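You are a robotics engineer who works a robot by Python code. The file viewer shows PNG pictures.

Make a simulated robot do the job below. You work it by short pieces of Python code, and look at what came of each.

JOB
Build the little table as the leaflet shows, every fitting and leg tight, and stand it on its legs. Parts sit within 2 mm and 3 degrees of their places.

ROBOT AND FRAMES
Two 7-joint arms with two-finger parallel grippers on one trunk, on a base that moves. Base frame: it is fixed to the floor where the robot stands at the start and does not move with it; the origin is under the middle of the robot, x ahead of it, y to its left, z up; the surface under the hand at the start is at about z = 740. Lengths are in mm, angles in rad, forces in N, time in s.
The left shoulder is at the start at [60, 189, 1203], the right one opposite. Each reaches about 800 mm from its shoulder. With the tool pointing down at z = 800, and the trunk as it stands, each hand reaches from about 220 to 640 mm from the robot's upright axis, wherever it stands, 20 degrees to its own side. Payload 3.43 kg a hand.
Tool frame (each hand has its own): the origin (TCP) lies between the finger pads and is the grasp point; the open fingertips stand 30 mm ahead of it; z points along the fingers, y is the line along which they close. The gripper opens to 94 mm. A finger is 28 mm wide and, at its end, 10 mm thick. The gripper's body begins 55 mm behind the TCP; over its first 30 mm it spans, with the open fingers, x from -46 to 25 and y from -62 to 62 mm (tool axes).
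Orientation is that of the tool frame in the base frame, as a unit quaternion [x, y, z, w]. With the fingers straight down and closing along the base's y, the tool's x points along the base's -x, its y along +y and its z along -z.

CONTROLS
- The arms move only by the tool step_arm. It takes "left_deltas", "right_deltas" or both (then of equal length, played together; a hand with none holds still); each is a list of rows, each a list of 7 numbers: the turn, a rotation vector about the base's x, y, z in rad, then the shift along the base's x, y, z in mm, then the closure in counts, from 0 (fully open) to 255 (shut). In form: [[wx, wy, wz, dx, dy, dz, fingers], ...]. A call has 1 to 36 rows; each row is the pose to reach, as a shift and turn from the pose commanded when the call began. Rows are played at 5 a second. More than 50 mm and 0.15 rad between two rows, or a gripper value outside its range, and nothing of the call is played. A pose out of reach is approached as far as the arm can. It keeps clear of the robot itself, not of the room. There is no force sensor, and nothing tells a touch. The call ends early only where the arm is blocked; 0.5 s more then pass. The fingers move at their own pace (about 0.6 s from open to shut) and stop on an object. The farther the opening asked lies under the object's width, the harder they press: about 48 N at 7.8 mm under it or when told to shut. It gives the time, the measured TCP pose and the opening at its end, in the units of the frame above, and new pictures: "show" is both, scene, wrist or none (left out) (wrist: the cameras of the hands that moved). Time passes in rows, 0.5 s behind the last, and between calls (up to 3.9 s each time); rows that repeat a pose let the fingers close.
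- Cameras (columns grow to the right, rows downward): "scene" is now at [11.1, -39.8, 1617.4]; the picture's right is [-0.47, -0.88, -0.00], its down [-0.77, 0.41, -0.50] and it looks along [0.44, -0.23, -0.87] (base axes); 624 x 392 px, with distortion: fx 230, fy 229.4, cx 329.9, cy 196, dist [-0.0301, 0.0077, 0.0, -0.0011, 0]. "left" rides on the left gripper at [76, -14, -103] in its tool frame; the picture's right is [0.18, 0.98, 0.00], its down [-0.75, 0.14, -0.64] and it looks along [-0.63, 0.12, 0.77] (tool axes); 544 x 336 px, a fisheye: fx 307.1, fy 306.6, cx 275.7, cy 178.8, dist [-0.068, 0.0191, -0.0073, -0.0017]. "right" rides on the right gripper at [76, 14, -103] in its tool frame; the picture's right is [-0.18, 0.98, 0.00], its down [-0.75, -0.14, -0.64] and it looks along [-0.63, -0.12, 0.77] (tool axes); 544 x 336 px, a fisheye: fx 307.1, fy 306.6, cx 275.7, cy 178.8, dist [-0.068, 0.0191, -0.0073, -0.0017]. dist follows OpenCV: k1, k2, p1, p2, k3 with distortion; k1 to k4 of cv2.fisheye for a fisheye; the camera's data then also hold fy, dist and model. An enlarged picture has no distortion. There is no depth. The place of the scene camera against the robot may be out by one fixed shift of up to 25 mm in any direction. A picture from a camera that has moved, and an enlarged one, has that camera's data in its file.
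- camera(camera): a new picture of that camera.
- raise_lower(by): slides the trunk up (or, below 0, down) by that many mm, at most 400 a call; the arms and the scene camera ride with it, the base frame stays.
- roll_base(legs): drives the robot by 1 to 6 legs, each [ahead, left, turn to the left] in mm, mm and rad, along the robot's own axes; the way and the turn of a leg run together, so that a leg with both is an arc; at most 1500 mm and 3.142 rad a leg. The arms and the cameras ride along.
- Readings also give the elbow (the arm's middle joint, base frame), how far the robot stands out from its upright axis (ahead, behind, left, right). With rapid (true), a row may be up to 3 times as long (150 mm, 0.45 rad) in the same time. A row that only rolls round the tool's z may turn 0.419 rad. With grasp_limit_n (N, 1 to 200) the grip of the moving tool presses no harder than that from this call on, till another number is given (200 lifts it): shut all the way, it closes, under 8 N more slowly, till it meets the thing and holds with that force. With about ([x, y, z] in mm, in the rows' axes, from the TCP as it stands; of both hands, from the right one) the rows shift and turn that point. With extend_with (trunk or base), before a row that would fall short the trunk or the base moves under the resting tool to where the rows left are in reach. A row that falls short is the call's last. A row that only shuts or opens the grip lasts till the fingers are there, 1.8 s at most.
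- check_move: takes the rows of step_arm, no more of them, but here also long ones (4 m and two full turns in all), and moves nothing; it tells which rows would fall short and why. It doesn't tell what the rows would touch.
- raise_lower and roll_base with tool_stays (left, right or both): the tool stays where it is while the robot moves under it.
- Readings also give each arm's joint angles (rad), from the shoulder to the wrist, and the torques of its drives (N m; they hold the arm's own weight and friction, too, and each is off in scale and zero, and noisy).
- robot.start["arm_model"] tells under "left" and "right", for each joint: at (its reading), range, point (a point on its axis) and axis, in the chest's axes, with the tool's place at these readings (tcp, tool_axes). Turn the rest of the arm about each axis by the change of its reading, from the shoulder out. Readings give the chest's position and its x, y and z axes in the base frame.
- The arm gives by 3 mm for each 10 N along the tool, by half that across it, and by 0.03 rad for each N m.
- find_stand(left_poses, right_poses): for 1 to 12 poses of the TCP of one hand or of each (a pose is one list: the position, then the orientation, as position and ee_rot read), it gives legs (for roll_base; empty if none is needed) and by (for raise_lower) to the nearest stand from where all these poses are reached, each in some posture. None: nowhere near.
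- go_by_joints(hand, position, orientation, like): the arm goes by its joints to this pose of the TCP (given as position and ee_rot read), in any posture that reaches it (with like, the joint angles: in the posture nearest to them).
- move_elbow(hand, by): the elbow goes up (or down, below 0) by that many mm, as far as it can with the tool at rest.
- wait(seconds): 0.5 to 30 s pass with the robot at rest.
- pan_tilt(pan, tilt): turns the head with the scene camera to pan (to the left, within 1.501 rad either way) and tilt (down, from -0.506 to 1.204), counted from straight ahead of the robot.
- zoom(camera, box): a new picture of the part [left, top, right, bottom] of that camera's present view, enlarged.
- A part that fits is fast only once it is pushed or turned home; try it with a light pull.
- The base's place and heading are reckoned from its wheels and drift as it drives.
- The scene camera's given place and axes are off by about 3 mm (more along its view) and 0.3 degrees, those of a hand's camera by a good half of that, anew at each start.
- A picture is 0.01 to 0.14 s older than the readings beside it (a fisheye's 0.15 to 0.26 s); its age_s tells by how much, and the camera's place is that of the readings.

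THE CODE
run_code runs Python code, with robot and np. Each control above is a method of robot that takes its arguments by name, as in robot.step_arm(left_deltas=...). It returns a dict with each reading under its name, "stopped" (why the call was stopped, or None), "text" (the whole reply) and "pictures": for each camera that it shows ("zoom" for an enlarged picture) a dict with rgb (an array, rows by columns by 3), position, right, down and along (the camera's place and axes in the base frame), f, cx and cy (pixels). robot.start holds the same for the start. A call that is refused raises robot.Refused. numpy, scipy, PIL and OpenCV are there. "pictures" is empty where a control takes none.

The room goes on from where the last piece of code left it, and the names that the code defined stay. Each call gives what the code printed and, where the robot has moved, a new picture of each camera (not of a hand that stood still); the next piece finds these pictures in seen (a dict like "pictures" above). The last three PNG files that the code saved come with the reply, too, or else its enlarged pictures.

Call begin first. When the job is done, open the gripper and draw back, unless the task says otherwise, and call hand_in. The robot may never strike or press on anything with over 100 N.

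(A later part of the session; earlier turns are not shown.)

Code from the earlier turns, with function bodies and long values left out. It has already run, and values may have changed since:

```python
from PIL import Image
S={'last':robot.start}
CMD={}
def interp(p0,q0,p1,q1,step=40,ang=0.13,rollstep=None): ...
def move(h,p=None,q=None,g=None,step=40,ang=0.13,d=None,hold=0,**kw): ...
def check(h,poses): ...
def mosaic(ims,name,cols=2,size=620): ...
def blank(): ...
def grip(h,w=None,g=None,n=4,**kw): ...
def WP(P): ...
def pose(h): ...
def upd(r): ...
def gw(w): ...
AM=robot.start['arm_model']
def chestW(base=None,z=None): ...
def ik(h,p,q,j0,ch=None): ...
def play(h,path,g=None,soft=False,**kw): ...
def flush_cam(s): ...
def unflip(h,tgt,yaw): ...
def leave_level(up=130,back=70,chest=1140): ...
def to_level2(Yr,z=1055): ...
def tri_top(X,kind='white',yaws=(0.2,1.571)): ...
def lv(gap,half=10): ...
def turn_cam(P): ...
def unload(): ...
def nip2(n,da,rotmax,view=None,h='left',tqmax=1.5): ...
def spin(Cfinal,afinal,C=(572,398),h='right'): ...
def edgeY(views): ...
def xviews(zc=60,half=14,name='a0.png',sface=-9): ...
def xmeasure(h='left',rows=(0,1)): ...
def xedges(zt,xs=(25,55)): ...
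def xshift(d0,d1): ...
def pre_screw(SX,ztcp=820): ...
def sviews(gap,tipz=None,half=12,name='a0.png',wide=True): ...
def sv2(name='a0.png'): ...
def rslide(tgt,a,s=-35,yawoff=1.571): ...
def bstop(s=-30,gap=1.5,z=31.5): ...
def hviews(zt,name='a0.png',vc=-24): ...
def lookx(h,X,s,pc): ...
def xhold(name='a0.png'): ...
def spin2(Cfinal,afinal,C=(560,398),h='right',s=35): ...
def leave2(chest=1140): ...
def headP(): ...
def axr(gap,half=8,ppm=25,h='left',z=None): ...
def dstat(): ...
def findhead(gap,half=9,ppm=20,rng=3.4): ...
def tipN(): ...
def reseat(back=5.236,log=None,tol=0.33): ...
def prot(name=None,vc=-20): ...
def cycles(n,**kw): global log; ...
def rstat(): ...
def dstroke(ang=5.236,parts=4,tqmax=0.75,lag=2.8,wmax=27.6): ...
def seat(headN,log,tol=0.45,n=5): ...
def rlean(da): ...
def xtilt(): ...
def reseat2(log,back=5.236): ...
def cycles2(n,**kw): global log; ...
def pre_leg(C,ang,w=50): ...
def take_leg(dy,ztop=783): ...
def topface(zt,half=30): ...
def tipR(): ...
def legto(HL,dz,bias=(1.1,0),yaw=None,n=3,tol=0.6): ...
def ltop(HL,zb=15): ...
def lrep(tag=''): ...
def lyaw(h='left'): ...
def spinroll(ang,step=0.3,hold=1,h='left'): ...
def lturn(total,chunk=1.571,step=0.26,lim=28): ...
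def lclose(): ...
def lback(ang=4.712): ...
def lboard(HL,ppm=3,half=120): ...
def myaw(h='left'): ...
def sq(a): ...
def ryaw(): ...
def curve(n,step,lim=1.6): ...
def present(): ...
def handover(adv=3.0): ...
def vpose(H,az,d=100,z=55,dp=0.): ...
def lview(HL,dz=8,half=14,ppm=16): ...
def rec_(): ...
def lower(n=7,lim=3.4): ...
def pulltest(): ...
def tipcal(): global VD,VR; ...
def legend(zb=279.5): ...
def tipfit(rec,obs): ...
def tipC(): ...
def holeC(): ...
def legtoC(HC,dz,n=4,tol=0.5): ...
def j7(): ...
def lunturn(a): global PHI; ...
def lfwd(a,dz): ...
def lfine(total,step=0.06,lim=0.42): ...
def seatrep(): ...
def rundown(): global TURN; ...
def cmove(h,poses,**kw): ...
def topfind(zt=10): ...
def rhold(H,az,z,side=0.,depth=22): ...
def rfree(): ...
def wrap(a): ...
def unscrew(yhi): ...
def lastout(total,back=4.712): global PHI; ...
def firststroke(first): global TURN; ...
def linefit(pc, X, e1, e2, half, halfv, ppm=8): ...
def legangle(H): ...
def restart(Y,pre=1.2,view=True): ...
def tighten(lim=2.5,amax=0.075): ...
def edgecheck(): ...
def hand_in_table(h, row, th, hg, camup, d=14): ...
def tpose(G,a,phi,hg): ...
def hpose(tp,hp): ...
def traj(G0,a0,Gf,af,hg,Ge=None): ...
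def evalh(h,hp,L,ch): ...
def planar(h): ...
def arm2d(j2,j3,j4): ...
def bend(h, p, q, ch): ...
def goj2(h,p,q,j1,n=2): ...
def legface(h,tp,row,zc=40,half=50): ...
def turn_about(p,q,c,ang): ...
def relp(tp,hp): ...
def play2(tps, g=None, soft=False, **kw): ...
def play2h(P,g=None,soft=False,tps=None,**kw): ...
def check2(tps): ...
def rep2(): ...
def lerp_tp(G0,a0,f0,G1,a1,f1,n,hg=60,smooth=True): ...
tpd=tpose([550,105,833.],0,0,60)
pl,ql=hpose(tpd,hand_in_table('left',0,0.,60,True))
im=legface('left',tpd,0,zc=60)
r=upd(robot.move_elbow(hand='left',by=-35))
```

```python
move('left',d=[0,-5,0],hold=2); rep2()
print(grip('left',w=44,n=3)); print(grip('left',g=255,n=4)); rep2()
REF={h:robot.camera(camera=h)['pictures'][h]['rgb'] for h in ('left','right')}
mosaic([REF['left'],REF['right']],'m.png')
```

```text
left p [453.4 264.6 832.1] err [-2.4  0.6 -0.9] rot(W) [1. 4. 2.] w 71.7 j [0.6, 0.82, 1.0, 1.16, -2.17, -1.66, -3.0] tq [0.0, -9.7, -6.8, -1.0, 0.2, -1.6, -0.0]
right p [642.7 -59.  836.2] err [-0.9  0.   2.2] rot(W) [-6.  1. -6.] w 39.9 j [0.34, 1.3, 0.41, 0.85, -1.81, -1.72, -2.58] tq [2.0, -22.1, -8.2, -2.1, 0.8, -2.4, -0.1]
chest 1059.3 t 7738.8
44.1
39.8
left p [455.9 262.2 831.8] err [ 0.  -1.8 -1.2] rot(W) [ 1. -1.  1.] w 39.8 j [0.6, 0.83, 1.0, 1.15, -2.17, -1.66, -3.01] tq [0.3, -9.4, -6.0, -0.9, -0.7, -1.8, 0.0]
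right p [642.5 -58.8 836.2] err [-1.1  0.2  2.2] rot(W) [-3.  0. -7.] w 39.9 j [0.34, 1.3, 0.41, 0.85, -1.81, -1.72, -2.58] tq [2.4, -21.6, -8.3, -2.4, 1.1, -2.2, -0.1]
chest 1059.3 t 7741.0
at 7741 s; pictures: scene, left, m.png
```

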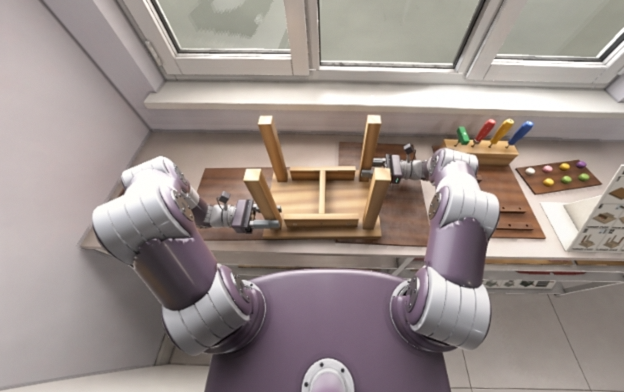

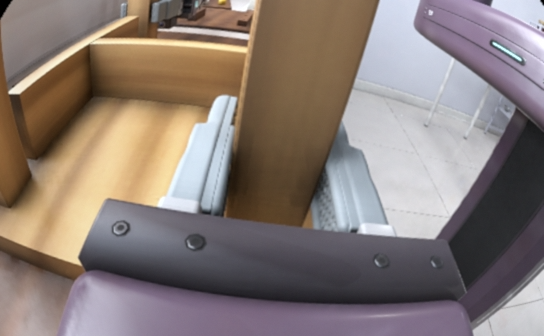

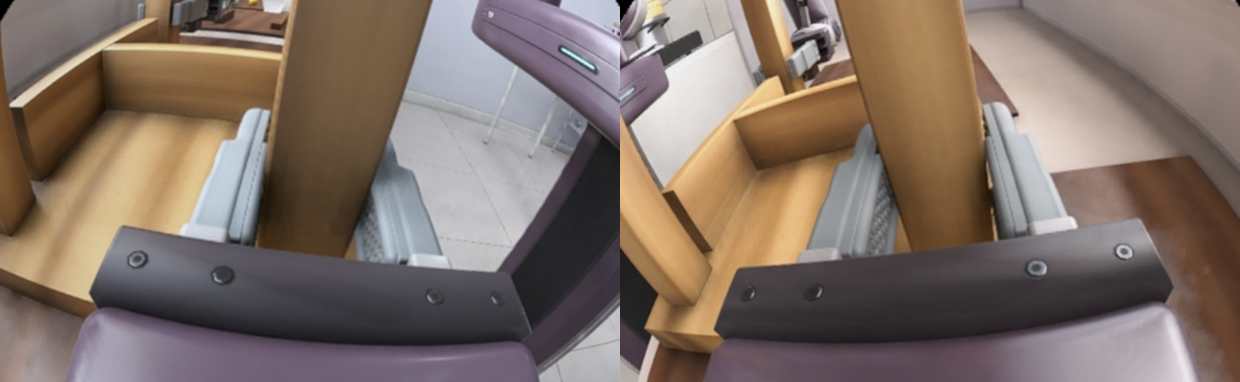

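```python
tpd=tpose([550,105,833.],0,0,60); S['tp']=tpd
HP={'left':relp(tpd,(np.array([455.9,263.,832.4]),CMD['left'][1])),'right':relp(tpd,(np.array([643.,-59.,835.]),CMD['right'][1]))}
print({h:HP[h][0].round(1) for h in HP})
ch=chestW(); print(ch[0])
def simflip(G,dz):
    c=(np.array([ch[0][0],ch[0][1],G[2]+dz]),ch[1]); out={}
    for h in ('left','right'):
        j=np.array(S['last'][h+'_joint angles']); js=[];es=[]
        for f in np.linspace(0,np.pi,13):
            j,e=ik(h,*hpose(tpose(G,0,f,60),HP[h]),j,c); js.append(j); es.append(e)
        js=np.array(js); out[h]=js
        print(G,dz,h,'maxerr %.1f'%max(es),'min',js.min(0).round(2),'max',js.max(0).round(2))
    return out
for G,dz in (([540,95,1030],200),([520,90,1030],200),([540,95,1030],160),([520,90,1030],160)): simflip(np.array(G,float),dz)
print(check2(lerp_tp([550,105,833],0,0,[550,105,873],0,0,5)+[tpose([530,92,873],0,0,60)]))
blank()
```

```text
{'left': array([-94.1, 158. ,  59.4]), 'right': array([  93., -164.,   62.])}
[ 116.42   84.43 1059.3 ]
[ 540.   95. 1030.] 200 left maxerr 0.0 min [ 0.37  0.54  0.28  0.95 -2.16 -1.78 -3.  ] max [ 0.59  1.31  1.09  1.41 -1.89 -1.66  0.57]
[ 540.   95. 1030.] 200 right maxerr 0.0 min [ 0.37  1.02  0.37  0.91 -2.16 -1.74 -2.6 ] max [ 0.55  1.39  0.46  1.7  -1.84 -1.55 -0.01]
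[ 520.   90. 1030.] 200 left maxerr 0.0 min [ 0.38  0.42  0.43  0.97 -2.18 -1.77 -3.  ] max [ 0.61  1.2   1.28  1.36 -1.9  -1.67  0.51]
[ 520.   90. 1030.] 200 right maxerr 0.0 min [ 0.4   1.    0.42  0.98 -2.21 -1.74 -2.66] max [ 0.6   1.34  0.5   1.74 -1.87 -1.53 -0.05]
[ 540.   95. 1030.] 160 left maxerr 0.0 min [ 0.37  0.46  0.26  1.06 -2.16 -1.79 -2.98] max [ 0.59  1.19  1.02  1.53 -1.88 -1.67  0.58]
[ 540.   95. 1030.] 160 right maxerr 0.0 min [ 0.37  0.88  0.4   1.01 -2.17 -1.75 -2.58] max [ 0.55  1.24  0.48  1.79 -1.84 -1.57  0.02]
[ 520.   90. 1030.] 160 left maxerr 0.0 min [ 0.38  0.36  0.37  1.12 -2.18 -1.78 -3.  ] max [ 0.61  1.1   1.15  1.53 -1.9  -1.67  0.52]
[ 520.   90. 1030.] 160 right maxerr 0.0 min [ 0.4   0.86  0.45  1.08 -2.21 -1.75 -2.64] max [ 0.6   1.19  0.51  1.83 -1.87 -1.54 -0.01]
every row is in reach
at 7741 s; pictures: scene, n.png
```

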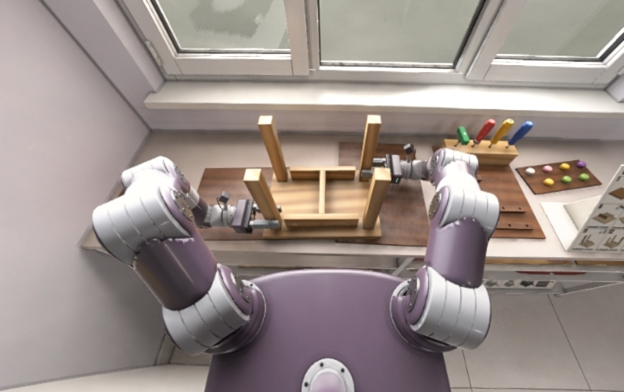

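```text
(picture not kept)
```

```python
for z in (837,841,845):
    play2([tpose([550,105,z],0,0,60)]*2)
rep2()
play2(lerp_tp([550,105,845],0,0,[545,97,875],0,0,6)+[tpose([545,97,875],0,0,60)]*2); rep2()
NOW={h:robot.camera(camera=h)['pictures'][h]['rgb'] for h in ('left','right')}
mosaic([REF['left'],REF['right'],NOW['left'],NOW['right']],'m.png')
```

```text
left p [456.7 262.  842.2] err [ 0.8 -1.  -2.2] rot(W) [-2.  1. -3.] w 39.8 j [0.6, 0.78, 1.0, 1.18, -2.17, -1.67, -3.0] tq [-0.1, -12.6, -9.0, -1.3, 1.0, -5.0, 0.0]
right p [643.3 -59.5 846.6] err [ 0.3 -0.5 -0.4] rot(W) [ 0. -0. -2.] w 39.9 j [0.35, 1.26, 0.42, 0.88, -1.82, -1.73, -2.58] tq [0.6, -28.3, -10.9, -3.1, 2.1, -5.2, 0.0]
chest 1059.7 t 7744.2
left p [451.2 254.5 872.9] err [ 0.3 -0.5 -1.5] rot(W) [ 1.  2. -3.] w 39.8 j [0.59, 0.65, 1.03, 1.29, -2.16, -1.67, -3.0] tq [0.4, -11.9, -9.8, -1.4, 0.9, -5.4, -0.1]
right p [638.1 -67.7 877.3] err [ 0.1 -0.7  0.3] rot(W) [ 5.  5. -4.] w 39.9 j [0.36, 1.14, 0.45, 0.96, -1.83, -1.74, -2.58] tq [1.1, -28.3, -11.3, -3.4, 2.1, -4.9, -0.1]
chest 1059.6 t 7746.5
at 7747 s; pictures: scene, right, left, m.png
```

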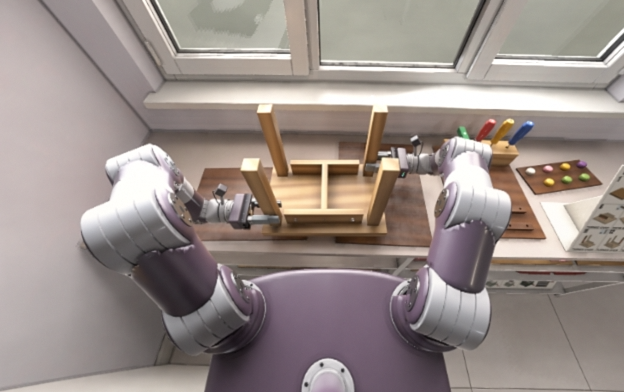

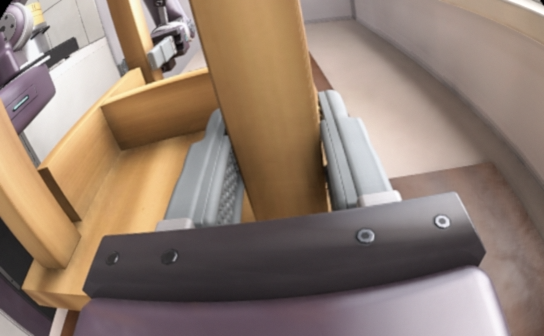

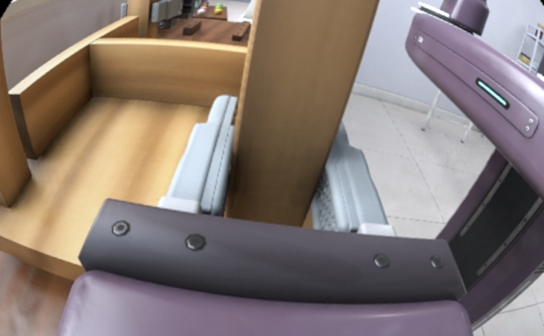

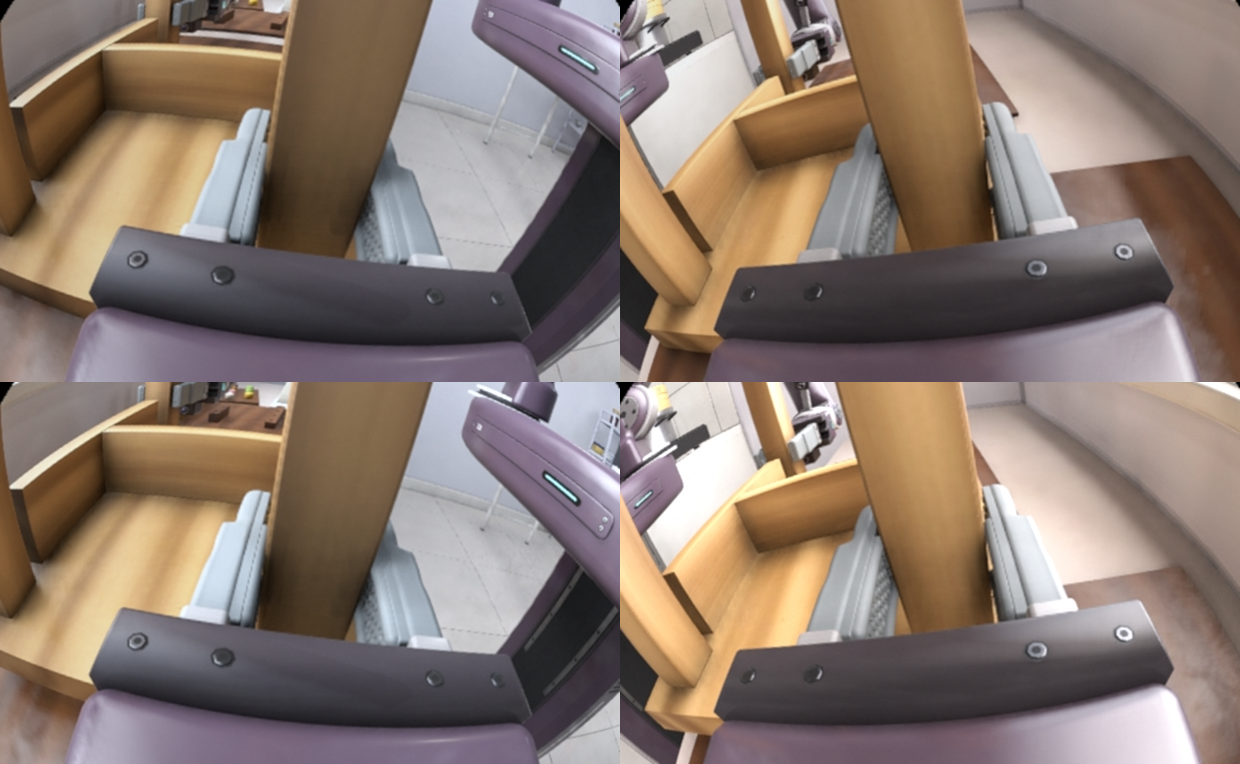

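```python
c0=S['last']['chest position'][2]; old=dict(CMD)
r=upd(robot.raise_lower(by=160.)); print(r['stopped'])
dzc=r['chest position'][2]-c0; print('rise',dzc)
for h in old: CMD[h]=(old[h][0]+[0,0,dzc],old[h][1])
rep2()
G2=np.array([545,97,875+dzc])
G3=np.array([530,92,G2[2]])
L=lerp_tp(G2,0,0,G3,0,np.pi/2,14,smooth=False)+lerp_tp(G3,0,np.pi/2,G3,0,3.1,14,smooth=False)
print(check2(L))
r=robot.camera(camera='scene'); Image.fromarray(r['pictures']['scene']['rgb']).resize((1248,784),Image.LANCZOS).save('s.png')
```

```text
None
rise 155.80000000000018
left p [ 451.2  255.3 1032.4] err [0.3 0.3 2.2] rot(W) [ 3.  5. -3.] w 39.8 j [0.59, 0.64, 1.01, 1.32, -2.16, -1.67, -3.0] tq [-0.2, -12.3, -9.4, -0.7, 1.1, -5.2, -0.2]
right p [ 638.8  -67.5 1036.6] err [ 0.8 -0.5  3.8] rot(W) [ 5.  5. -4.] w 39.9 j [0.36, 1.15, 0.42, 1.0, -1.83, -1.74, -2.59] tq [1.1, -28.1, -11.2, -3.3, 1.9, -4.9, -0.1]
chest 1215.4 t 7749.0
every row is in reach
at 7749 s; pictures: scene, right, left, s.png
```

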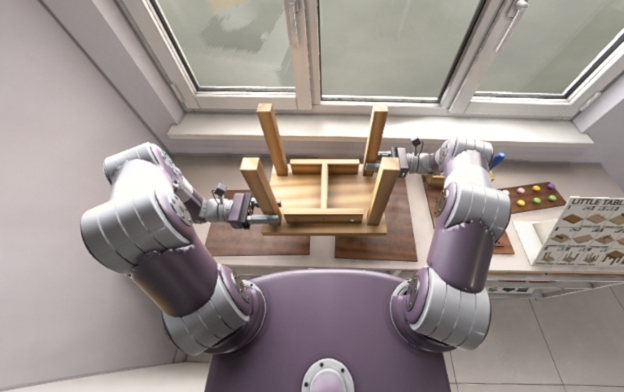

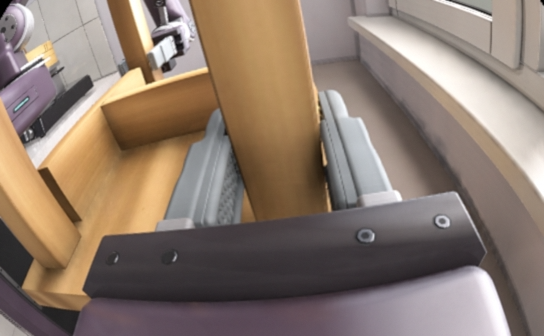

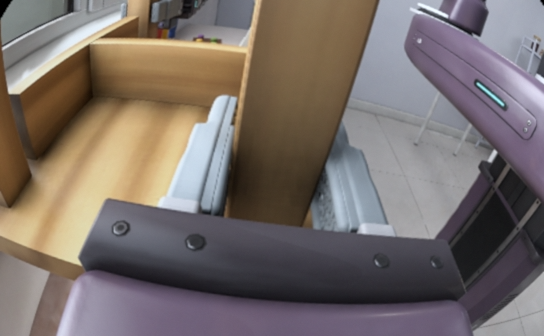

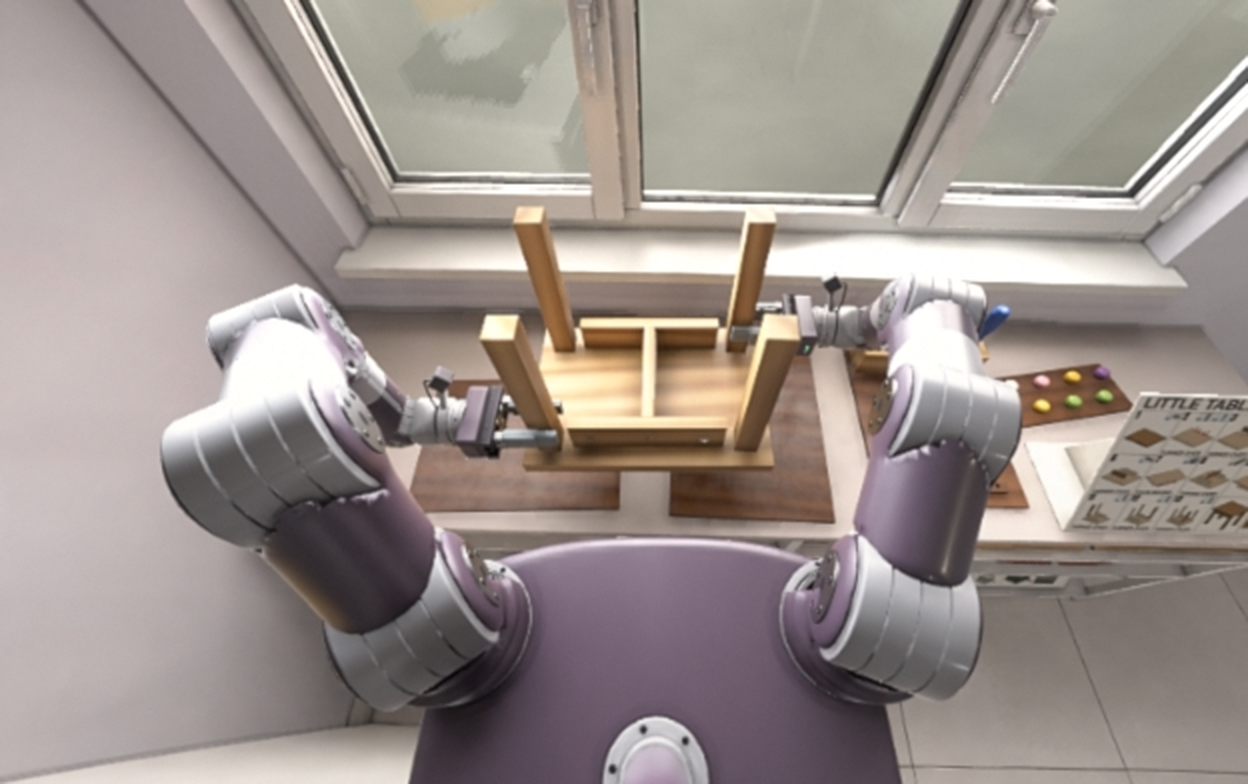

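```python
for h in old: CMD[h]=(old[h][0]+[0,0,160.],old[h][1])
G2=np.array([545,97,1035.]); G3=np.array([530,92,1035.])
def pics2():
    NOW={h:robot.camera(camera=h)['pictures'][h]['rgb'] for h in ('left','right')}
    mosaic([REF['left'],REF['right'],NOW['left'],NOW['right']],'m.png')
L=lerp_tp(G2,0,0,G3,0,np.pi/4,20)
t=check2(L); print(t); assert 'every row' in t
play2(L+[L[-1]]*2); rep2(); pics2()
```

```text
every row is in reach
left p [ 463.2  250.  1101.4] err [ 0.1 -0.   0.3] rot(W) [-2.  2. -5.] w 39.8 j [0.56, 0.5, 0.87, 1.53, -2.12, -1.7, -2.15] tq [0.1, -12.6, -11.0, -1.7, 2.1, -5.2, -0.1]
right p [598.4 -72.5 969.5] err [ 1.3 -0.5 -1.2] rot(W) [ 3. -0. -5.] w 39.9 j [0.4, 1.27, 0.4, 1.05, -1.92, -1.69, -1.97] tq [-0.2, -25.3, -8.7, -1.5, 0.8, -5.4, -0.0]
chest 1215.5 t 7753.5
at 7754 s; pictures: scene, right, left, m.png
```

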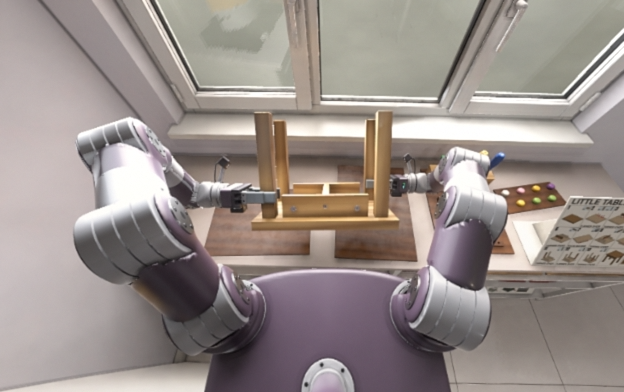

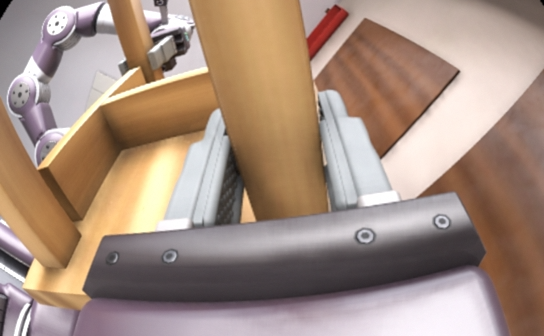

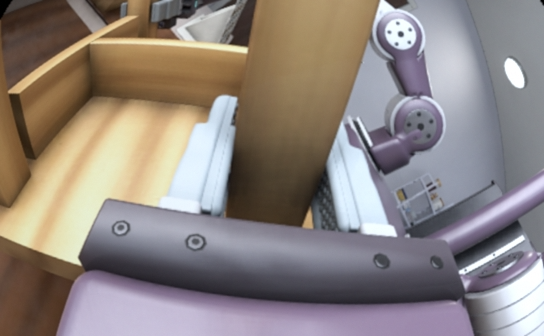

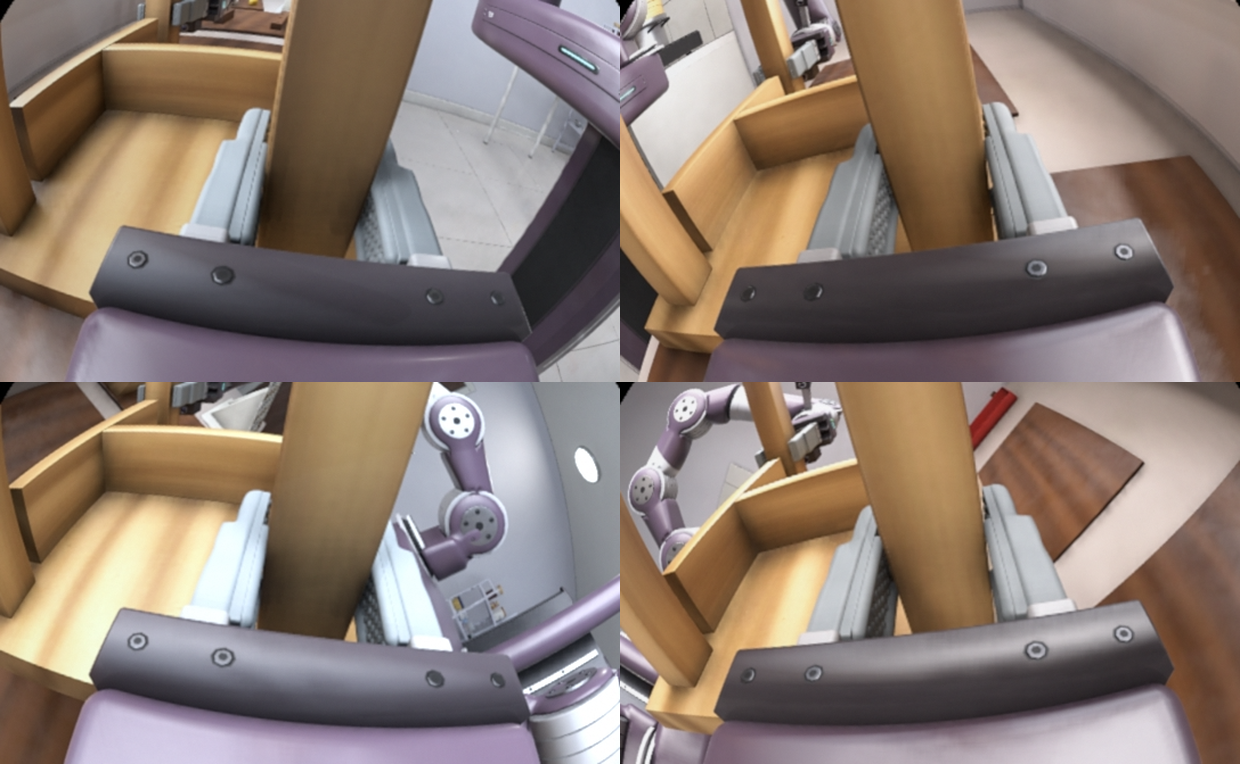

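```python
L=lerp_tp(G3,0,np.pi/4,G3,0,np.pi/2,20)
t=check2(L); print(t); assert 'every row' in t
play2(L+[L[-1]]*2); rep2(); pics2()
```

```text
every row is in reach
left p [ 530.3  249.8 1128.8] err [ 0.9 -0.2 -0.3] rot(W) [-9. -7. -5.] w 39.8 j [0.47, 0.62, 0.64, 1.46, -2.01, -1.77, -1.2] tq [0.3, -13.7, -13.0, -3.0, 3.2, -4.3, 0.0]
right p [532.  -73.4 941.6] err [-0.  -1.4 -0.4] rot(W) [-2. -5. -5.] w 39.9 j [0.46, 1.25, 0.45, 1.23, -2.02, -1.61, -1.4] tq [0.2, -23.3, -6.8, 0.3, 0.1, -5.9, 0.1]
chest 1214.8 t 7758.0
at 7758 s; pictures: scene, right, left, m.png
```

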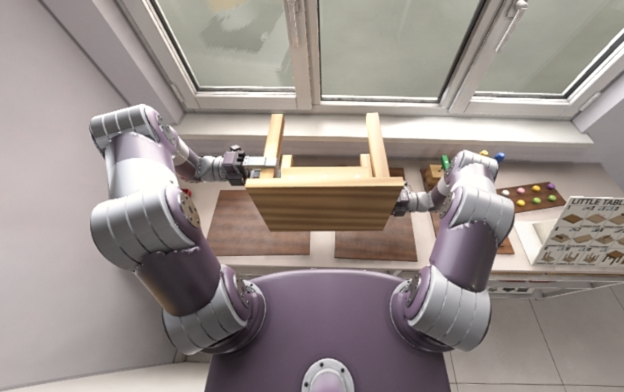

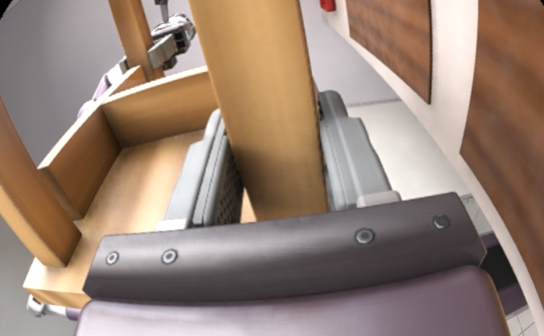

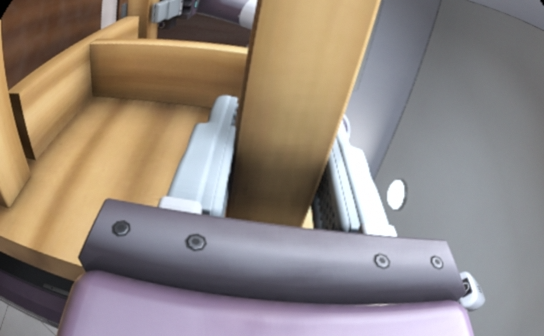

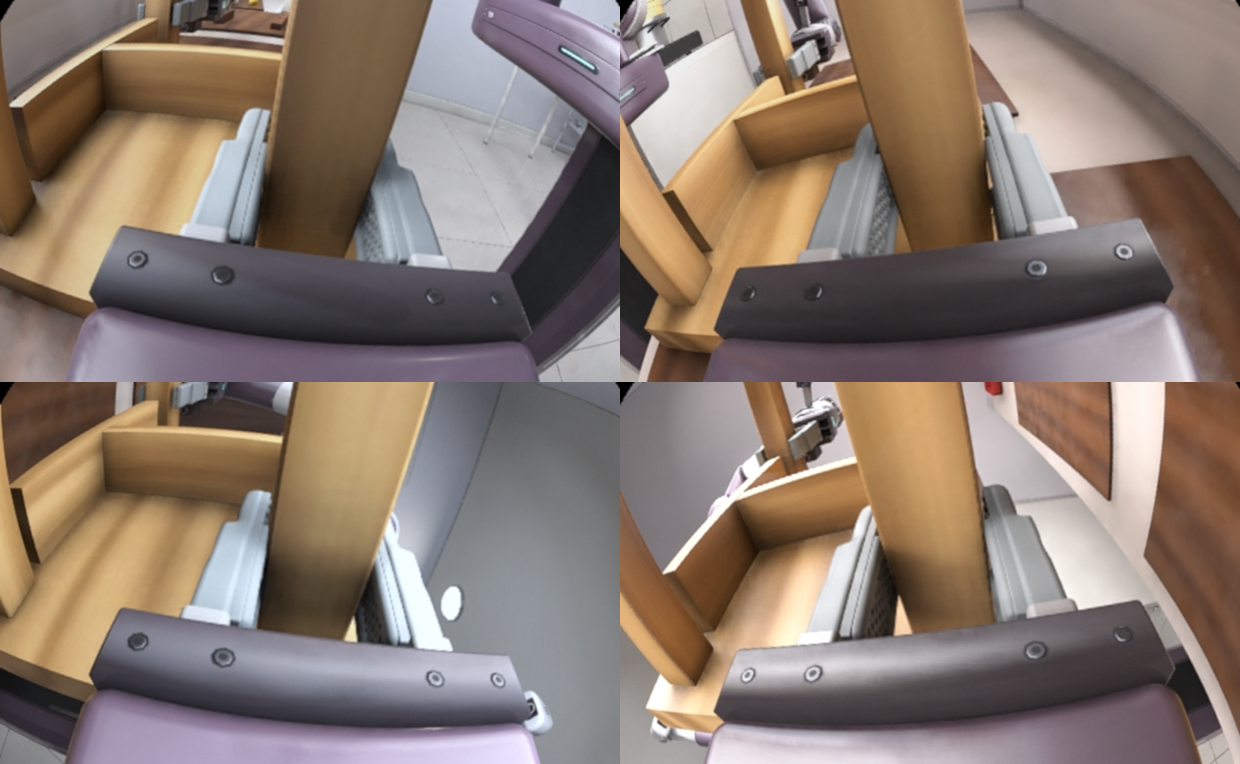

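```python
L=lerp_tp(G3,0,np.pi/2,G3,0,3*np.pi/4,20)
t=check2(L); print(t); assert 'every row' in t
play2(L+[L[-1]]*2); rep2(); pics2()
```

```text
every row is in reach
left p [ 596.2  250.8 1101.7] err [ 0.1  0.8 -0.3] rot(W) [-8. -2.  2.] w 39.8 j [0.4, 0.9, 0.44, 1.26, -1.92, -1.78, -0.29] tq [-0.4, -16.1, -14.4, -4.1, 3.2, -3.6, -0.0]
right p [466.2 -73.6 968.7] err [ 0.5 -1.6  0.9] rot(W) [-1. -3. -1.] w 39.9 j [0.54, 1.11, 0.5, 1.51, -2.14, -1.55, -0.77] tq [0.3, -20.5, -5.3, 1.7, -0.6, -6.2, -0.0]
chest 1214.8 t 7762.7
at 7763 s; pictures: scene, right, left, m.png
```

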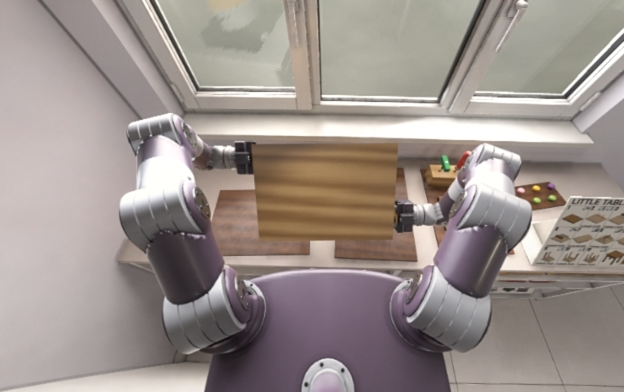

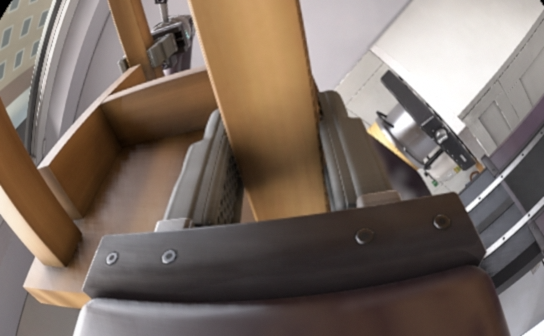

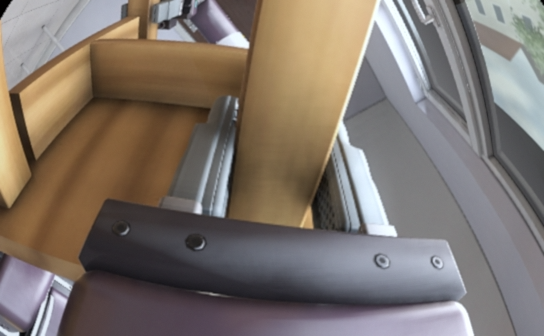

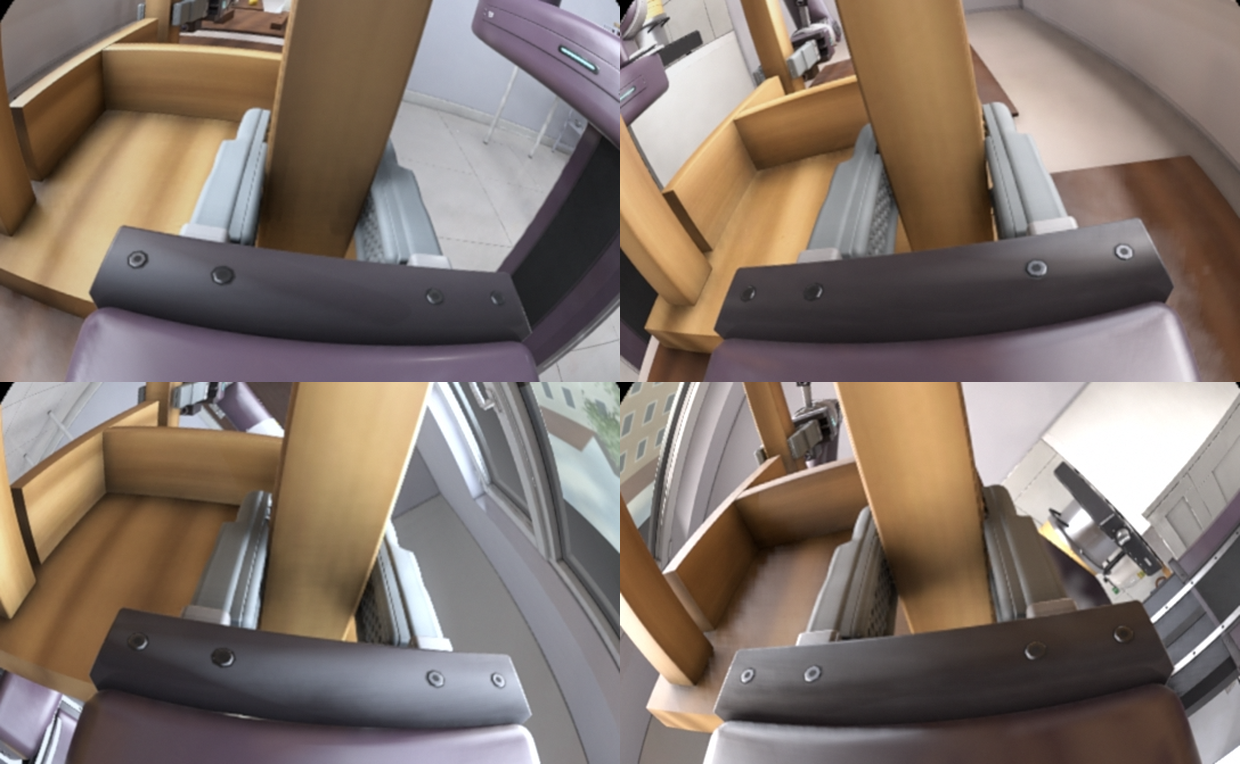

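```python
L=lerp_tp(G3,0,3*np.pi/4,G3,0,np.pi,20)
t=check2(L); print(t); assert 'every row' in t
play2(L+[L[-1]]*2); rep2(); pics2()
```

```text
every row is in reach
left p [ 623.4  250.1 1036.5] err [-0.7  0.1  0.9] rot(W) [ 0. -2.  2.] w 39.8 j [0.38, 1.21, 0.3, 1.08, -1.9, -1.77, 0.52] tq [0.2, -18.1, -14.7, -4.2, 3.0, -3.8, -0.3]
right p [ 437.7  -72.7 1033.7] err [ 0.7 -0.7  0.7] rot(W) [ 3. -0. -0.] w 39.9 j [0.58, 0.92, 0.47, 1.77, -2.19, -1.56, -0.02] tq [0.4, -18.2, -5.7, 1.6, -0.7, -6.0, -0.1]
chest 1214.8 t 7767.1
at 7767 s; pictures: scene, right, left, m.png
```

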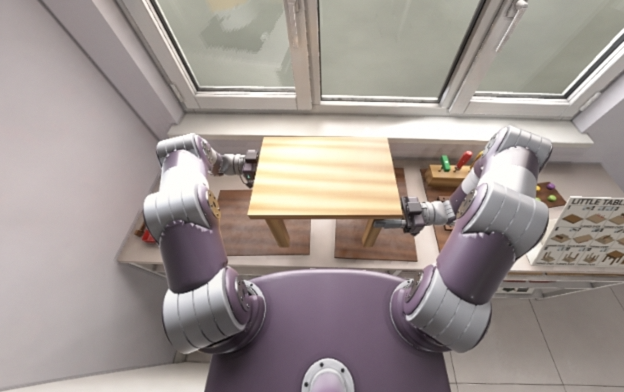

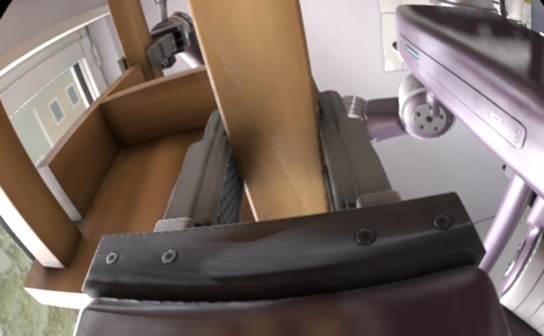

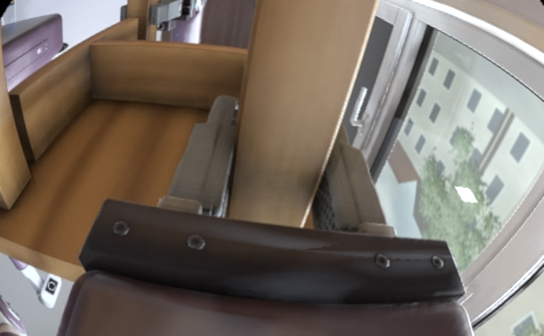

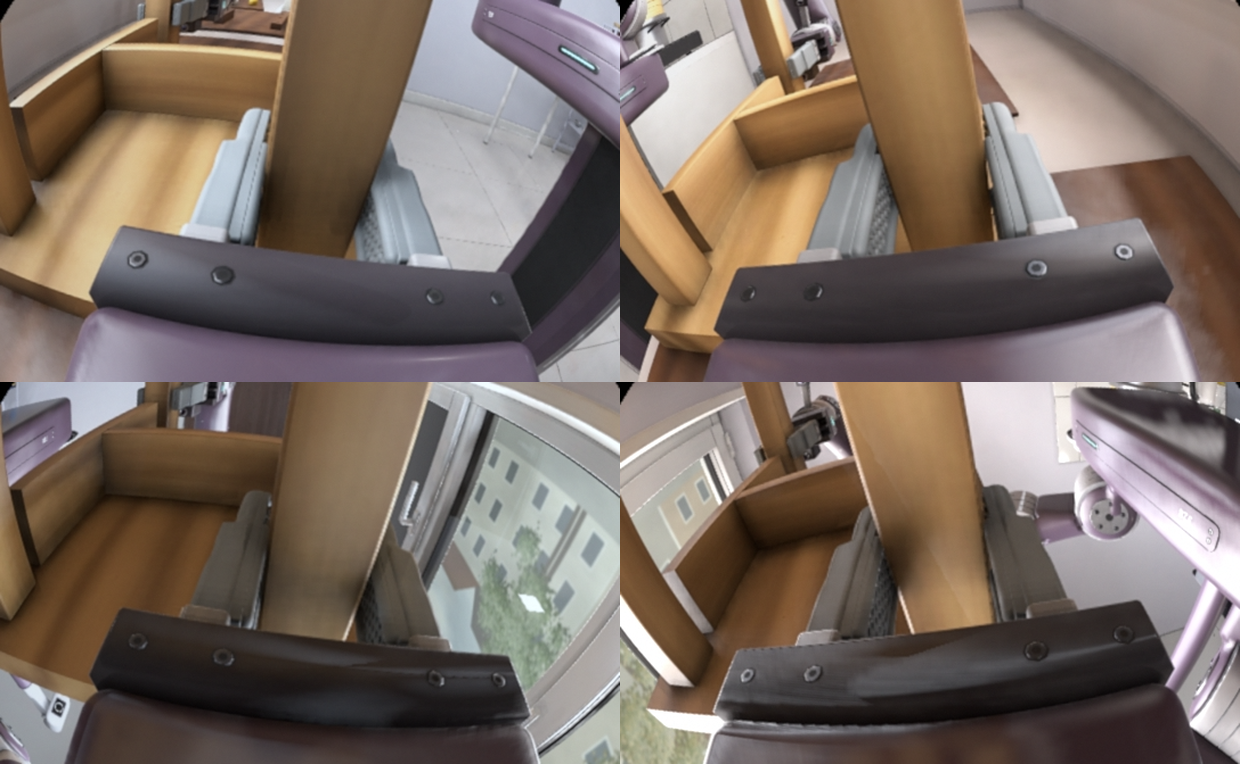

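```python
G4=np.array([558,104,1035.])
L=lerp_tp(G3,0,np.pi,G4,0,np.pi,8)
t=check2(L); print(t); assert 'every row' in t
play2(L+[L[-1]]*2); rep2()
old=dict(CMD)
r=upd(robot.raise_lower(by=-50.)); print(r['stopped'])
for h in old: CMD[h]=(old[h][0]+[0,0,-50.],old[h][1])
rep2()
G5=G4+[0,0,-50]
print(check2([tpose(G5+[0,0,-d],0,np.pi,60) for d in (10,20,30,36)]))
r=robot.camera(camera='scene'); Image.fromarray(r['pictures']['scene']['rgb']).resize((1248,784),Image.LANCZOS).save('s.png')
```

```text
every row is in reach
left p [ 652.4  262.5 1035.4] err [ 0.3  0.5 -0.2] rot(W) [-2. -4.  5.] w 39.8 j [0.38, 1.33, 0.21, 0.92, -1.87, -1.81, 0.64] tq [0.6, -19.4, -15.9, -4.7, 3.5, -3.6, -0.2]
right p [ 465.4  -58.6 1033.9] err [0.4 1.4 0.9] rot(W) [ 4. -1.  3.] w 39.9 j [0.5, 0.95, 0.44, 1.71, -2.12, -1.6, 0.03] tq [0.8, -20.3, -6.3, 1.2, -0.4, -5.8, -0.0]
chest 1216.1 t 7769.2
None
left p [653.4 261.1 985.3] err [ 1.3 -0.9 -0.3] rot(W) [-0. -3.  1.] w 39.8 j [0.38, 1.34, 0.21, 0.91, -1.87, -1.81, 0.64] tq [0.6, -18.9, -16.3, -5.1, 3.6, -3.6, -0.1]
right p [464.5 -60.6 984.7] err [-0.5 -0.6  1.7] rot(W) [ 6. -2.  2.] w 39.9 j [0.5, 0.96, 0.44, 1.7, -2.12, -1.6, 0.02] tq [0.7, -19.7, -6.4, 1.0, -0.3, -5.8, -0.1]
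chest 1169.5 t 7770.4
every row is in reach
at 7770 s; pictures: scene, right, left, s.png
```

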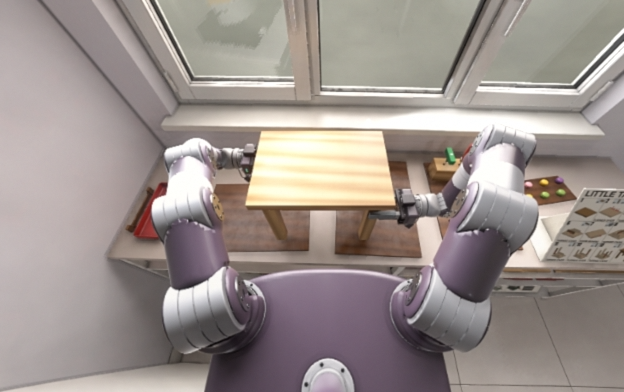

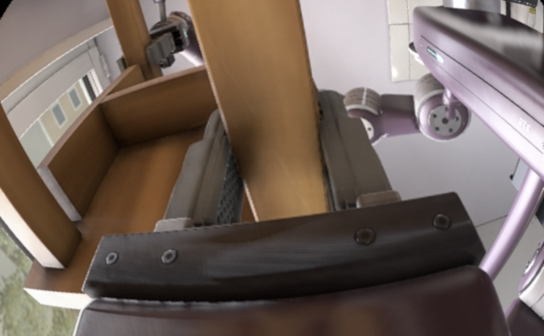

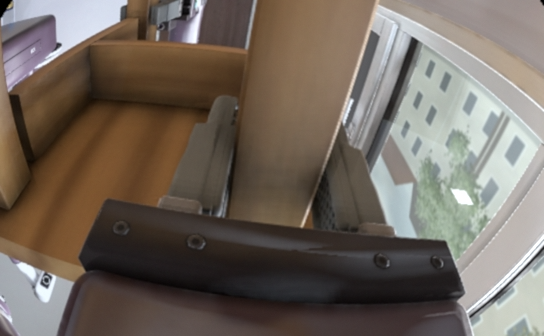

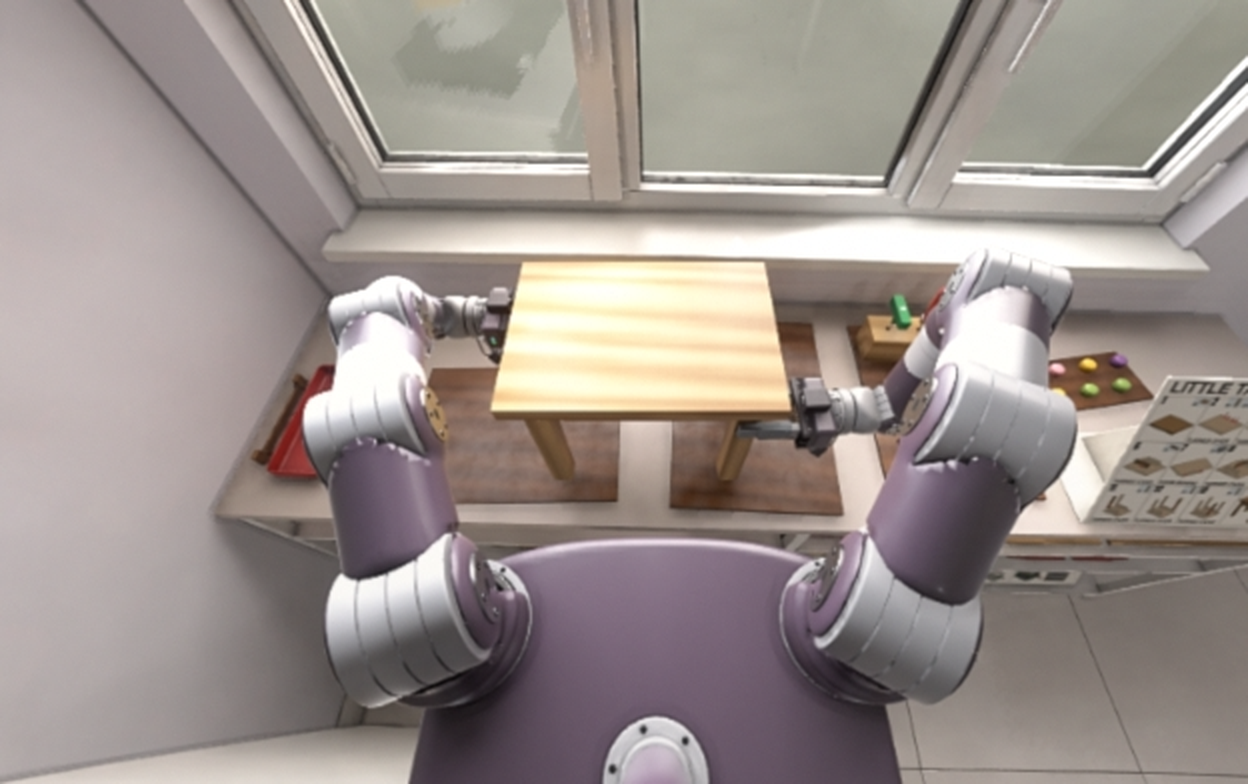

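```python
def short():
    r=S['last']; print('L z %.1f err %.1f tq2 %.1f tq6 %.1f | R z %.1f err %.1f tq2 %.1f tq6 %.1f'%(pose('left')[0][2],pose('left')[0][2]-CMD['left'][0][2],r['left_joint torques'][1],r['left_joint torques'][5],pose('right')[0][2],pose('right')[0][2]-CMD['right'][0][2],r['right_joint torques'][1],r['right_joint torques'][5]))
play2(lerp_tp(G5,0,np.pi,[558,104,972],0,np.pi,5)); short()
for z in np.arange(970,949,-2.):
    r=play2([tpose([558,104,z],0,np.pi,60)]*2); print(z,end=' '); short()
    if r['left_joint torques'][5]>-2.2 and r['right_joint torques'][5]>-2.6: break
    if max(pose(h)[0][2]-CMD[h][0][2] for h in CMD)>5: break
rep2(); blank()
```

```text
L z 972.6 err 0.0 tq2 -18.9 tq6 -3.7 | R z 972.0 err 2.0 tq2 -21.0 tq6 -5.6
970.0 L z 970.9 err 0.3 tq2 -19.3 tq6 -3.5 | R z 969.5 err 1.5 tq2 -19.9 tq6 -5.5
968.0 L z 969.1 err 0.5 tq2 -19.3 tq6 -3.7 | R z 966.9 err 0.9 tq2 -21.1 tq6 -5.3
966.0 L z 967.7 err 1.1 tq2 -19.4 tq6 -3.6 | R z 965.6 err 1.6 tq2 -20.8 tq6 -5.3
964.0 L z 965.4 err 0.8 tq2 -18.7 tq6 -3.6 | R z 964.4 err 2.4 tq2 -20.4 tq6 -5.5
962.0 L z 962.3 err -0.3 tq2 -19.0 tq6 -3.7 | R z 960.9 err 0.9 tq2 -20.3 tq6 -5.4
960.0 L z 960.3 err -0.3 tq2 -18.6 tq6 -3.8 | R z 960.4 err 2.4 tq2 -20.4 tq6 -4.3
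958.0 L z 959.2 err 0.6 tq2 -18.5 tq6 -3.1 | R z 960.4 err 4.4 tq2 -16.4 tq6 -2.3
956.0 L z 958.0 err 1.4 tq2 -16.3 tq6 -2.8 | R z 960.4 err 6.4 tq2 -13.7 tq6 -0.3
left p [652.1 265.6 958. ] err [0.  3.6 1.4] rot(W) [-6. -1.  6.] w 39.8 j [0.38, 1.44, 0.19, 0.82, -1.87, -1.81, 0.65] tq [-1.8, -16.3, -13.0, -4.1, 1.7, -2.8, 0.0]
right p [464.6 -58.6 960.4] err [-0.4  1.4  6.4] rot(W) [-2. -1.  3.] w 39.9 j [0.5, 1.03, 0.44, 1.64, -2.12, -1.58, 0.01] tq [0.9, -13.7, -4.7, -0.2, -0.3, -0.3, -0.4]
chest 1170.0 t 7776.3
at 7776 s; pictures: scene, right, left, n.png
```

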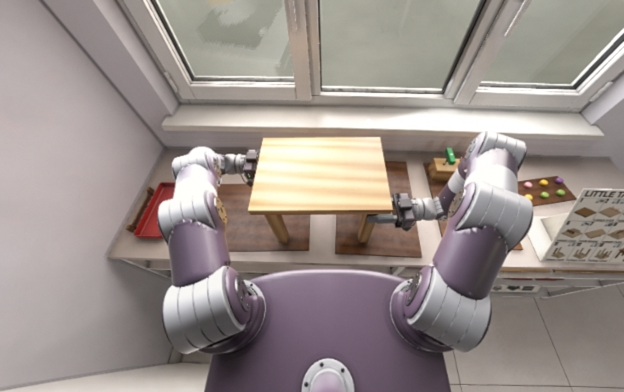

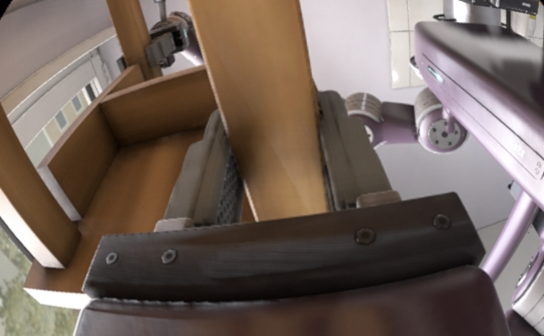

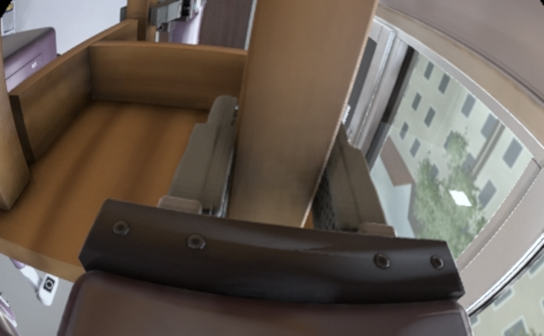

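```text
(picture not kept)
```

```python
def shift2(dl,dr,n=2,g=None):
    return play2h({'left':[(CMD['left'][0]+np.array(dl,float),CMD['left'][1])]*n,'right':[(CMD['right'][0]+np.array(dr,float),CMD['right'][1])]*n},g)
shift2([0,1.5,-1.5],[0,1,2]); short()
shift2([0,1,-1.5],[0,0.5,0]); short()
rep2(); blank()
```

```text
L z 955.5 err 0.4 tq2 -15.9 tq6 -2.4 | R z 960.6 err 4.6 tq2 -16.2 tq6 -2.2
L z 955.5 err 1.9 tq2 -14.3 tq6 -1.7 | R z 960.6 err 4.6 tq2 -16.1 tq6 -2.4
left p [651.9 265.  955.5] err [-0.2  0.5  1.9] rot(W) [-4. -1.  8.] w 39.8 j [0.39, 1.45, 0.18, 0.82, -1.87, -1.81, 0.65] tq [-1.0, -14.3, -10.6, -3.4, 0.6, -1.7, 0.0]
right p [464.6 -56.8 960.6] err [-0.4  1.7  4.6] rot(W) [-9.  0.  2.] w 39.9 j [0.49, 1.02, 0.45, 1.65, -2.11, -1.57, 0.01] tq [1.7, -16.1, -5.4, 0.1, -0.5, -2.4, -0.4]
chest 1169.8 t 7777.2
at 7777 s; pictures: scene, right, left, n.png
```

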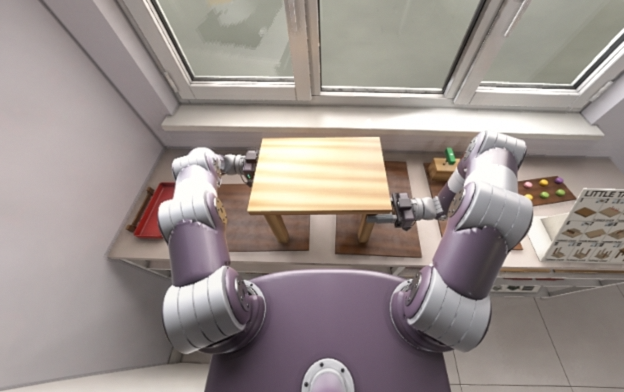

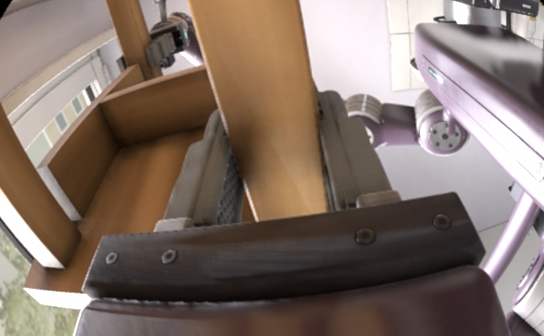

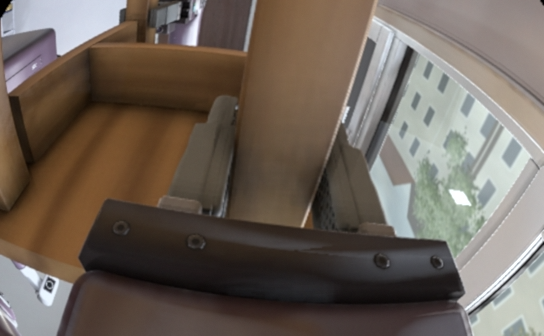

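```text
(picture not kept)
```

```python
shift2([0,0,0],[0,0,0],n=3,g=gw(50)); rep2()
shift2([0,0,0],[0,0,0],n=3,g=gw(76)); rep2()
P={h:interp(*CMD[h],CMD[h][0]+np.array([0,sg*62,0.]),CMD[h][1],10) for h,sg in (('left',1),('right',-1))}
for h in P: print(h,check(h,P[h]))
blank()
```

```text
left p [650.5 264.3 953.4] err [-1.6 -0.2 -0.2] rot(W) [5. 0. 1.] w 49.7 j [0.39, 1.47, 0.18, 0.79, -1.88, -1.82, 0.66] tq [-0.2, -13.5, -10.0, -3.1, 0.9, -1.4, -0.0]
right p [464.  -59.2 956.5] err [-1.  -0.7  0.5] rot(W) [-1.  2.  5.] w 50.0 j [0.5, 1.04, 0.44, 1.63, -2.11, -1.58, 0.02] tq [0.3, -15.4, -5.0, 0.2, 0.1, -1.5, -0.0]
chest 1169.9 t 7778.8
left p [651.7 263.3 952.6] err [-0.4 -1.2 -1. ] rot(W) [ 4.  1. -3.] w 76.2 j [0.39, 1.47, 0.17, 0.79, -1.88, -1.82, 0.66] tq [-0.5, -13.5, -10.0, -3.1, 0.9, -1.4, -0.0]
right p [464.1 -59.2 956.6] err [-0.9 -0.7  0.6] rot(W) [-1.  2.  3.] w 75.9 j [0.5, 1.04, 0.44, 1.63, -2.11, -1.58, 0.02] tq [0.4, -15.6, -4.9, 0.2, 0.0, -1.4, -0.1]
chest 1169.9 t 7779.8
left every row is in reach
right every row is in reach
at 7780 s; pictures: scene, right, left, n.png
```

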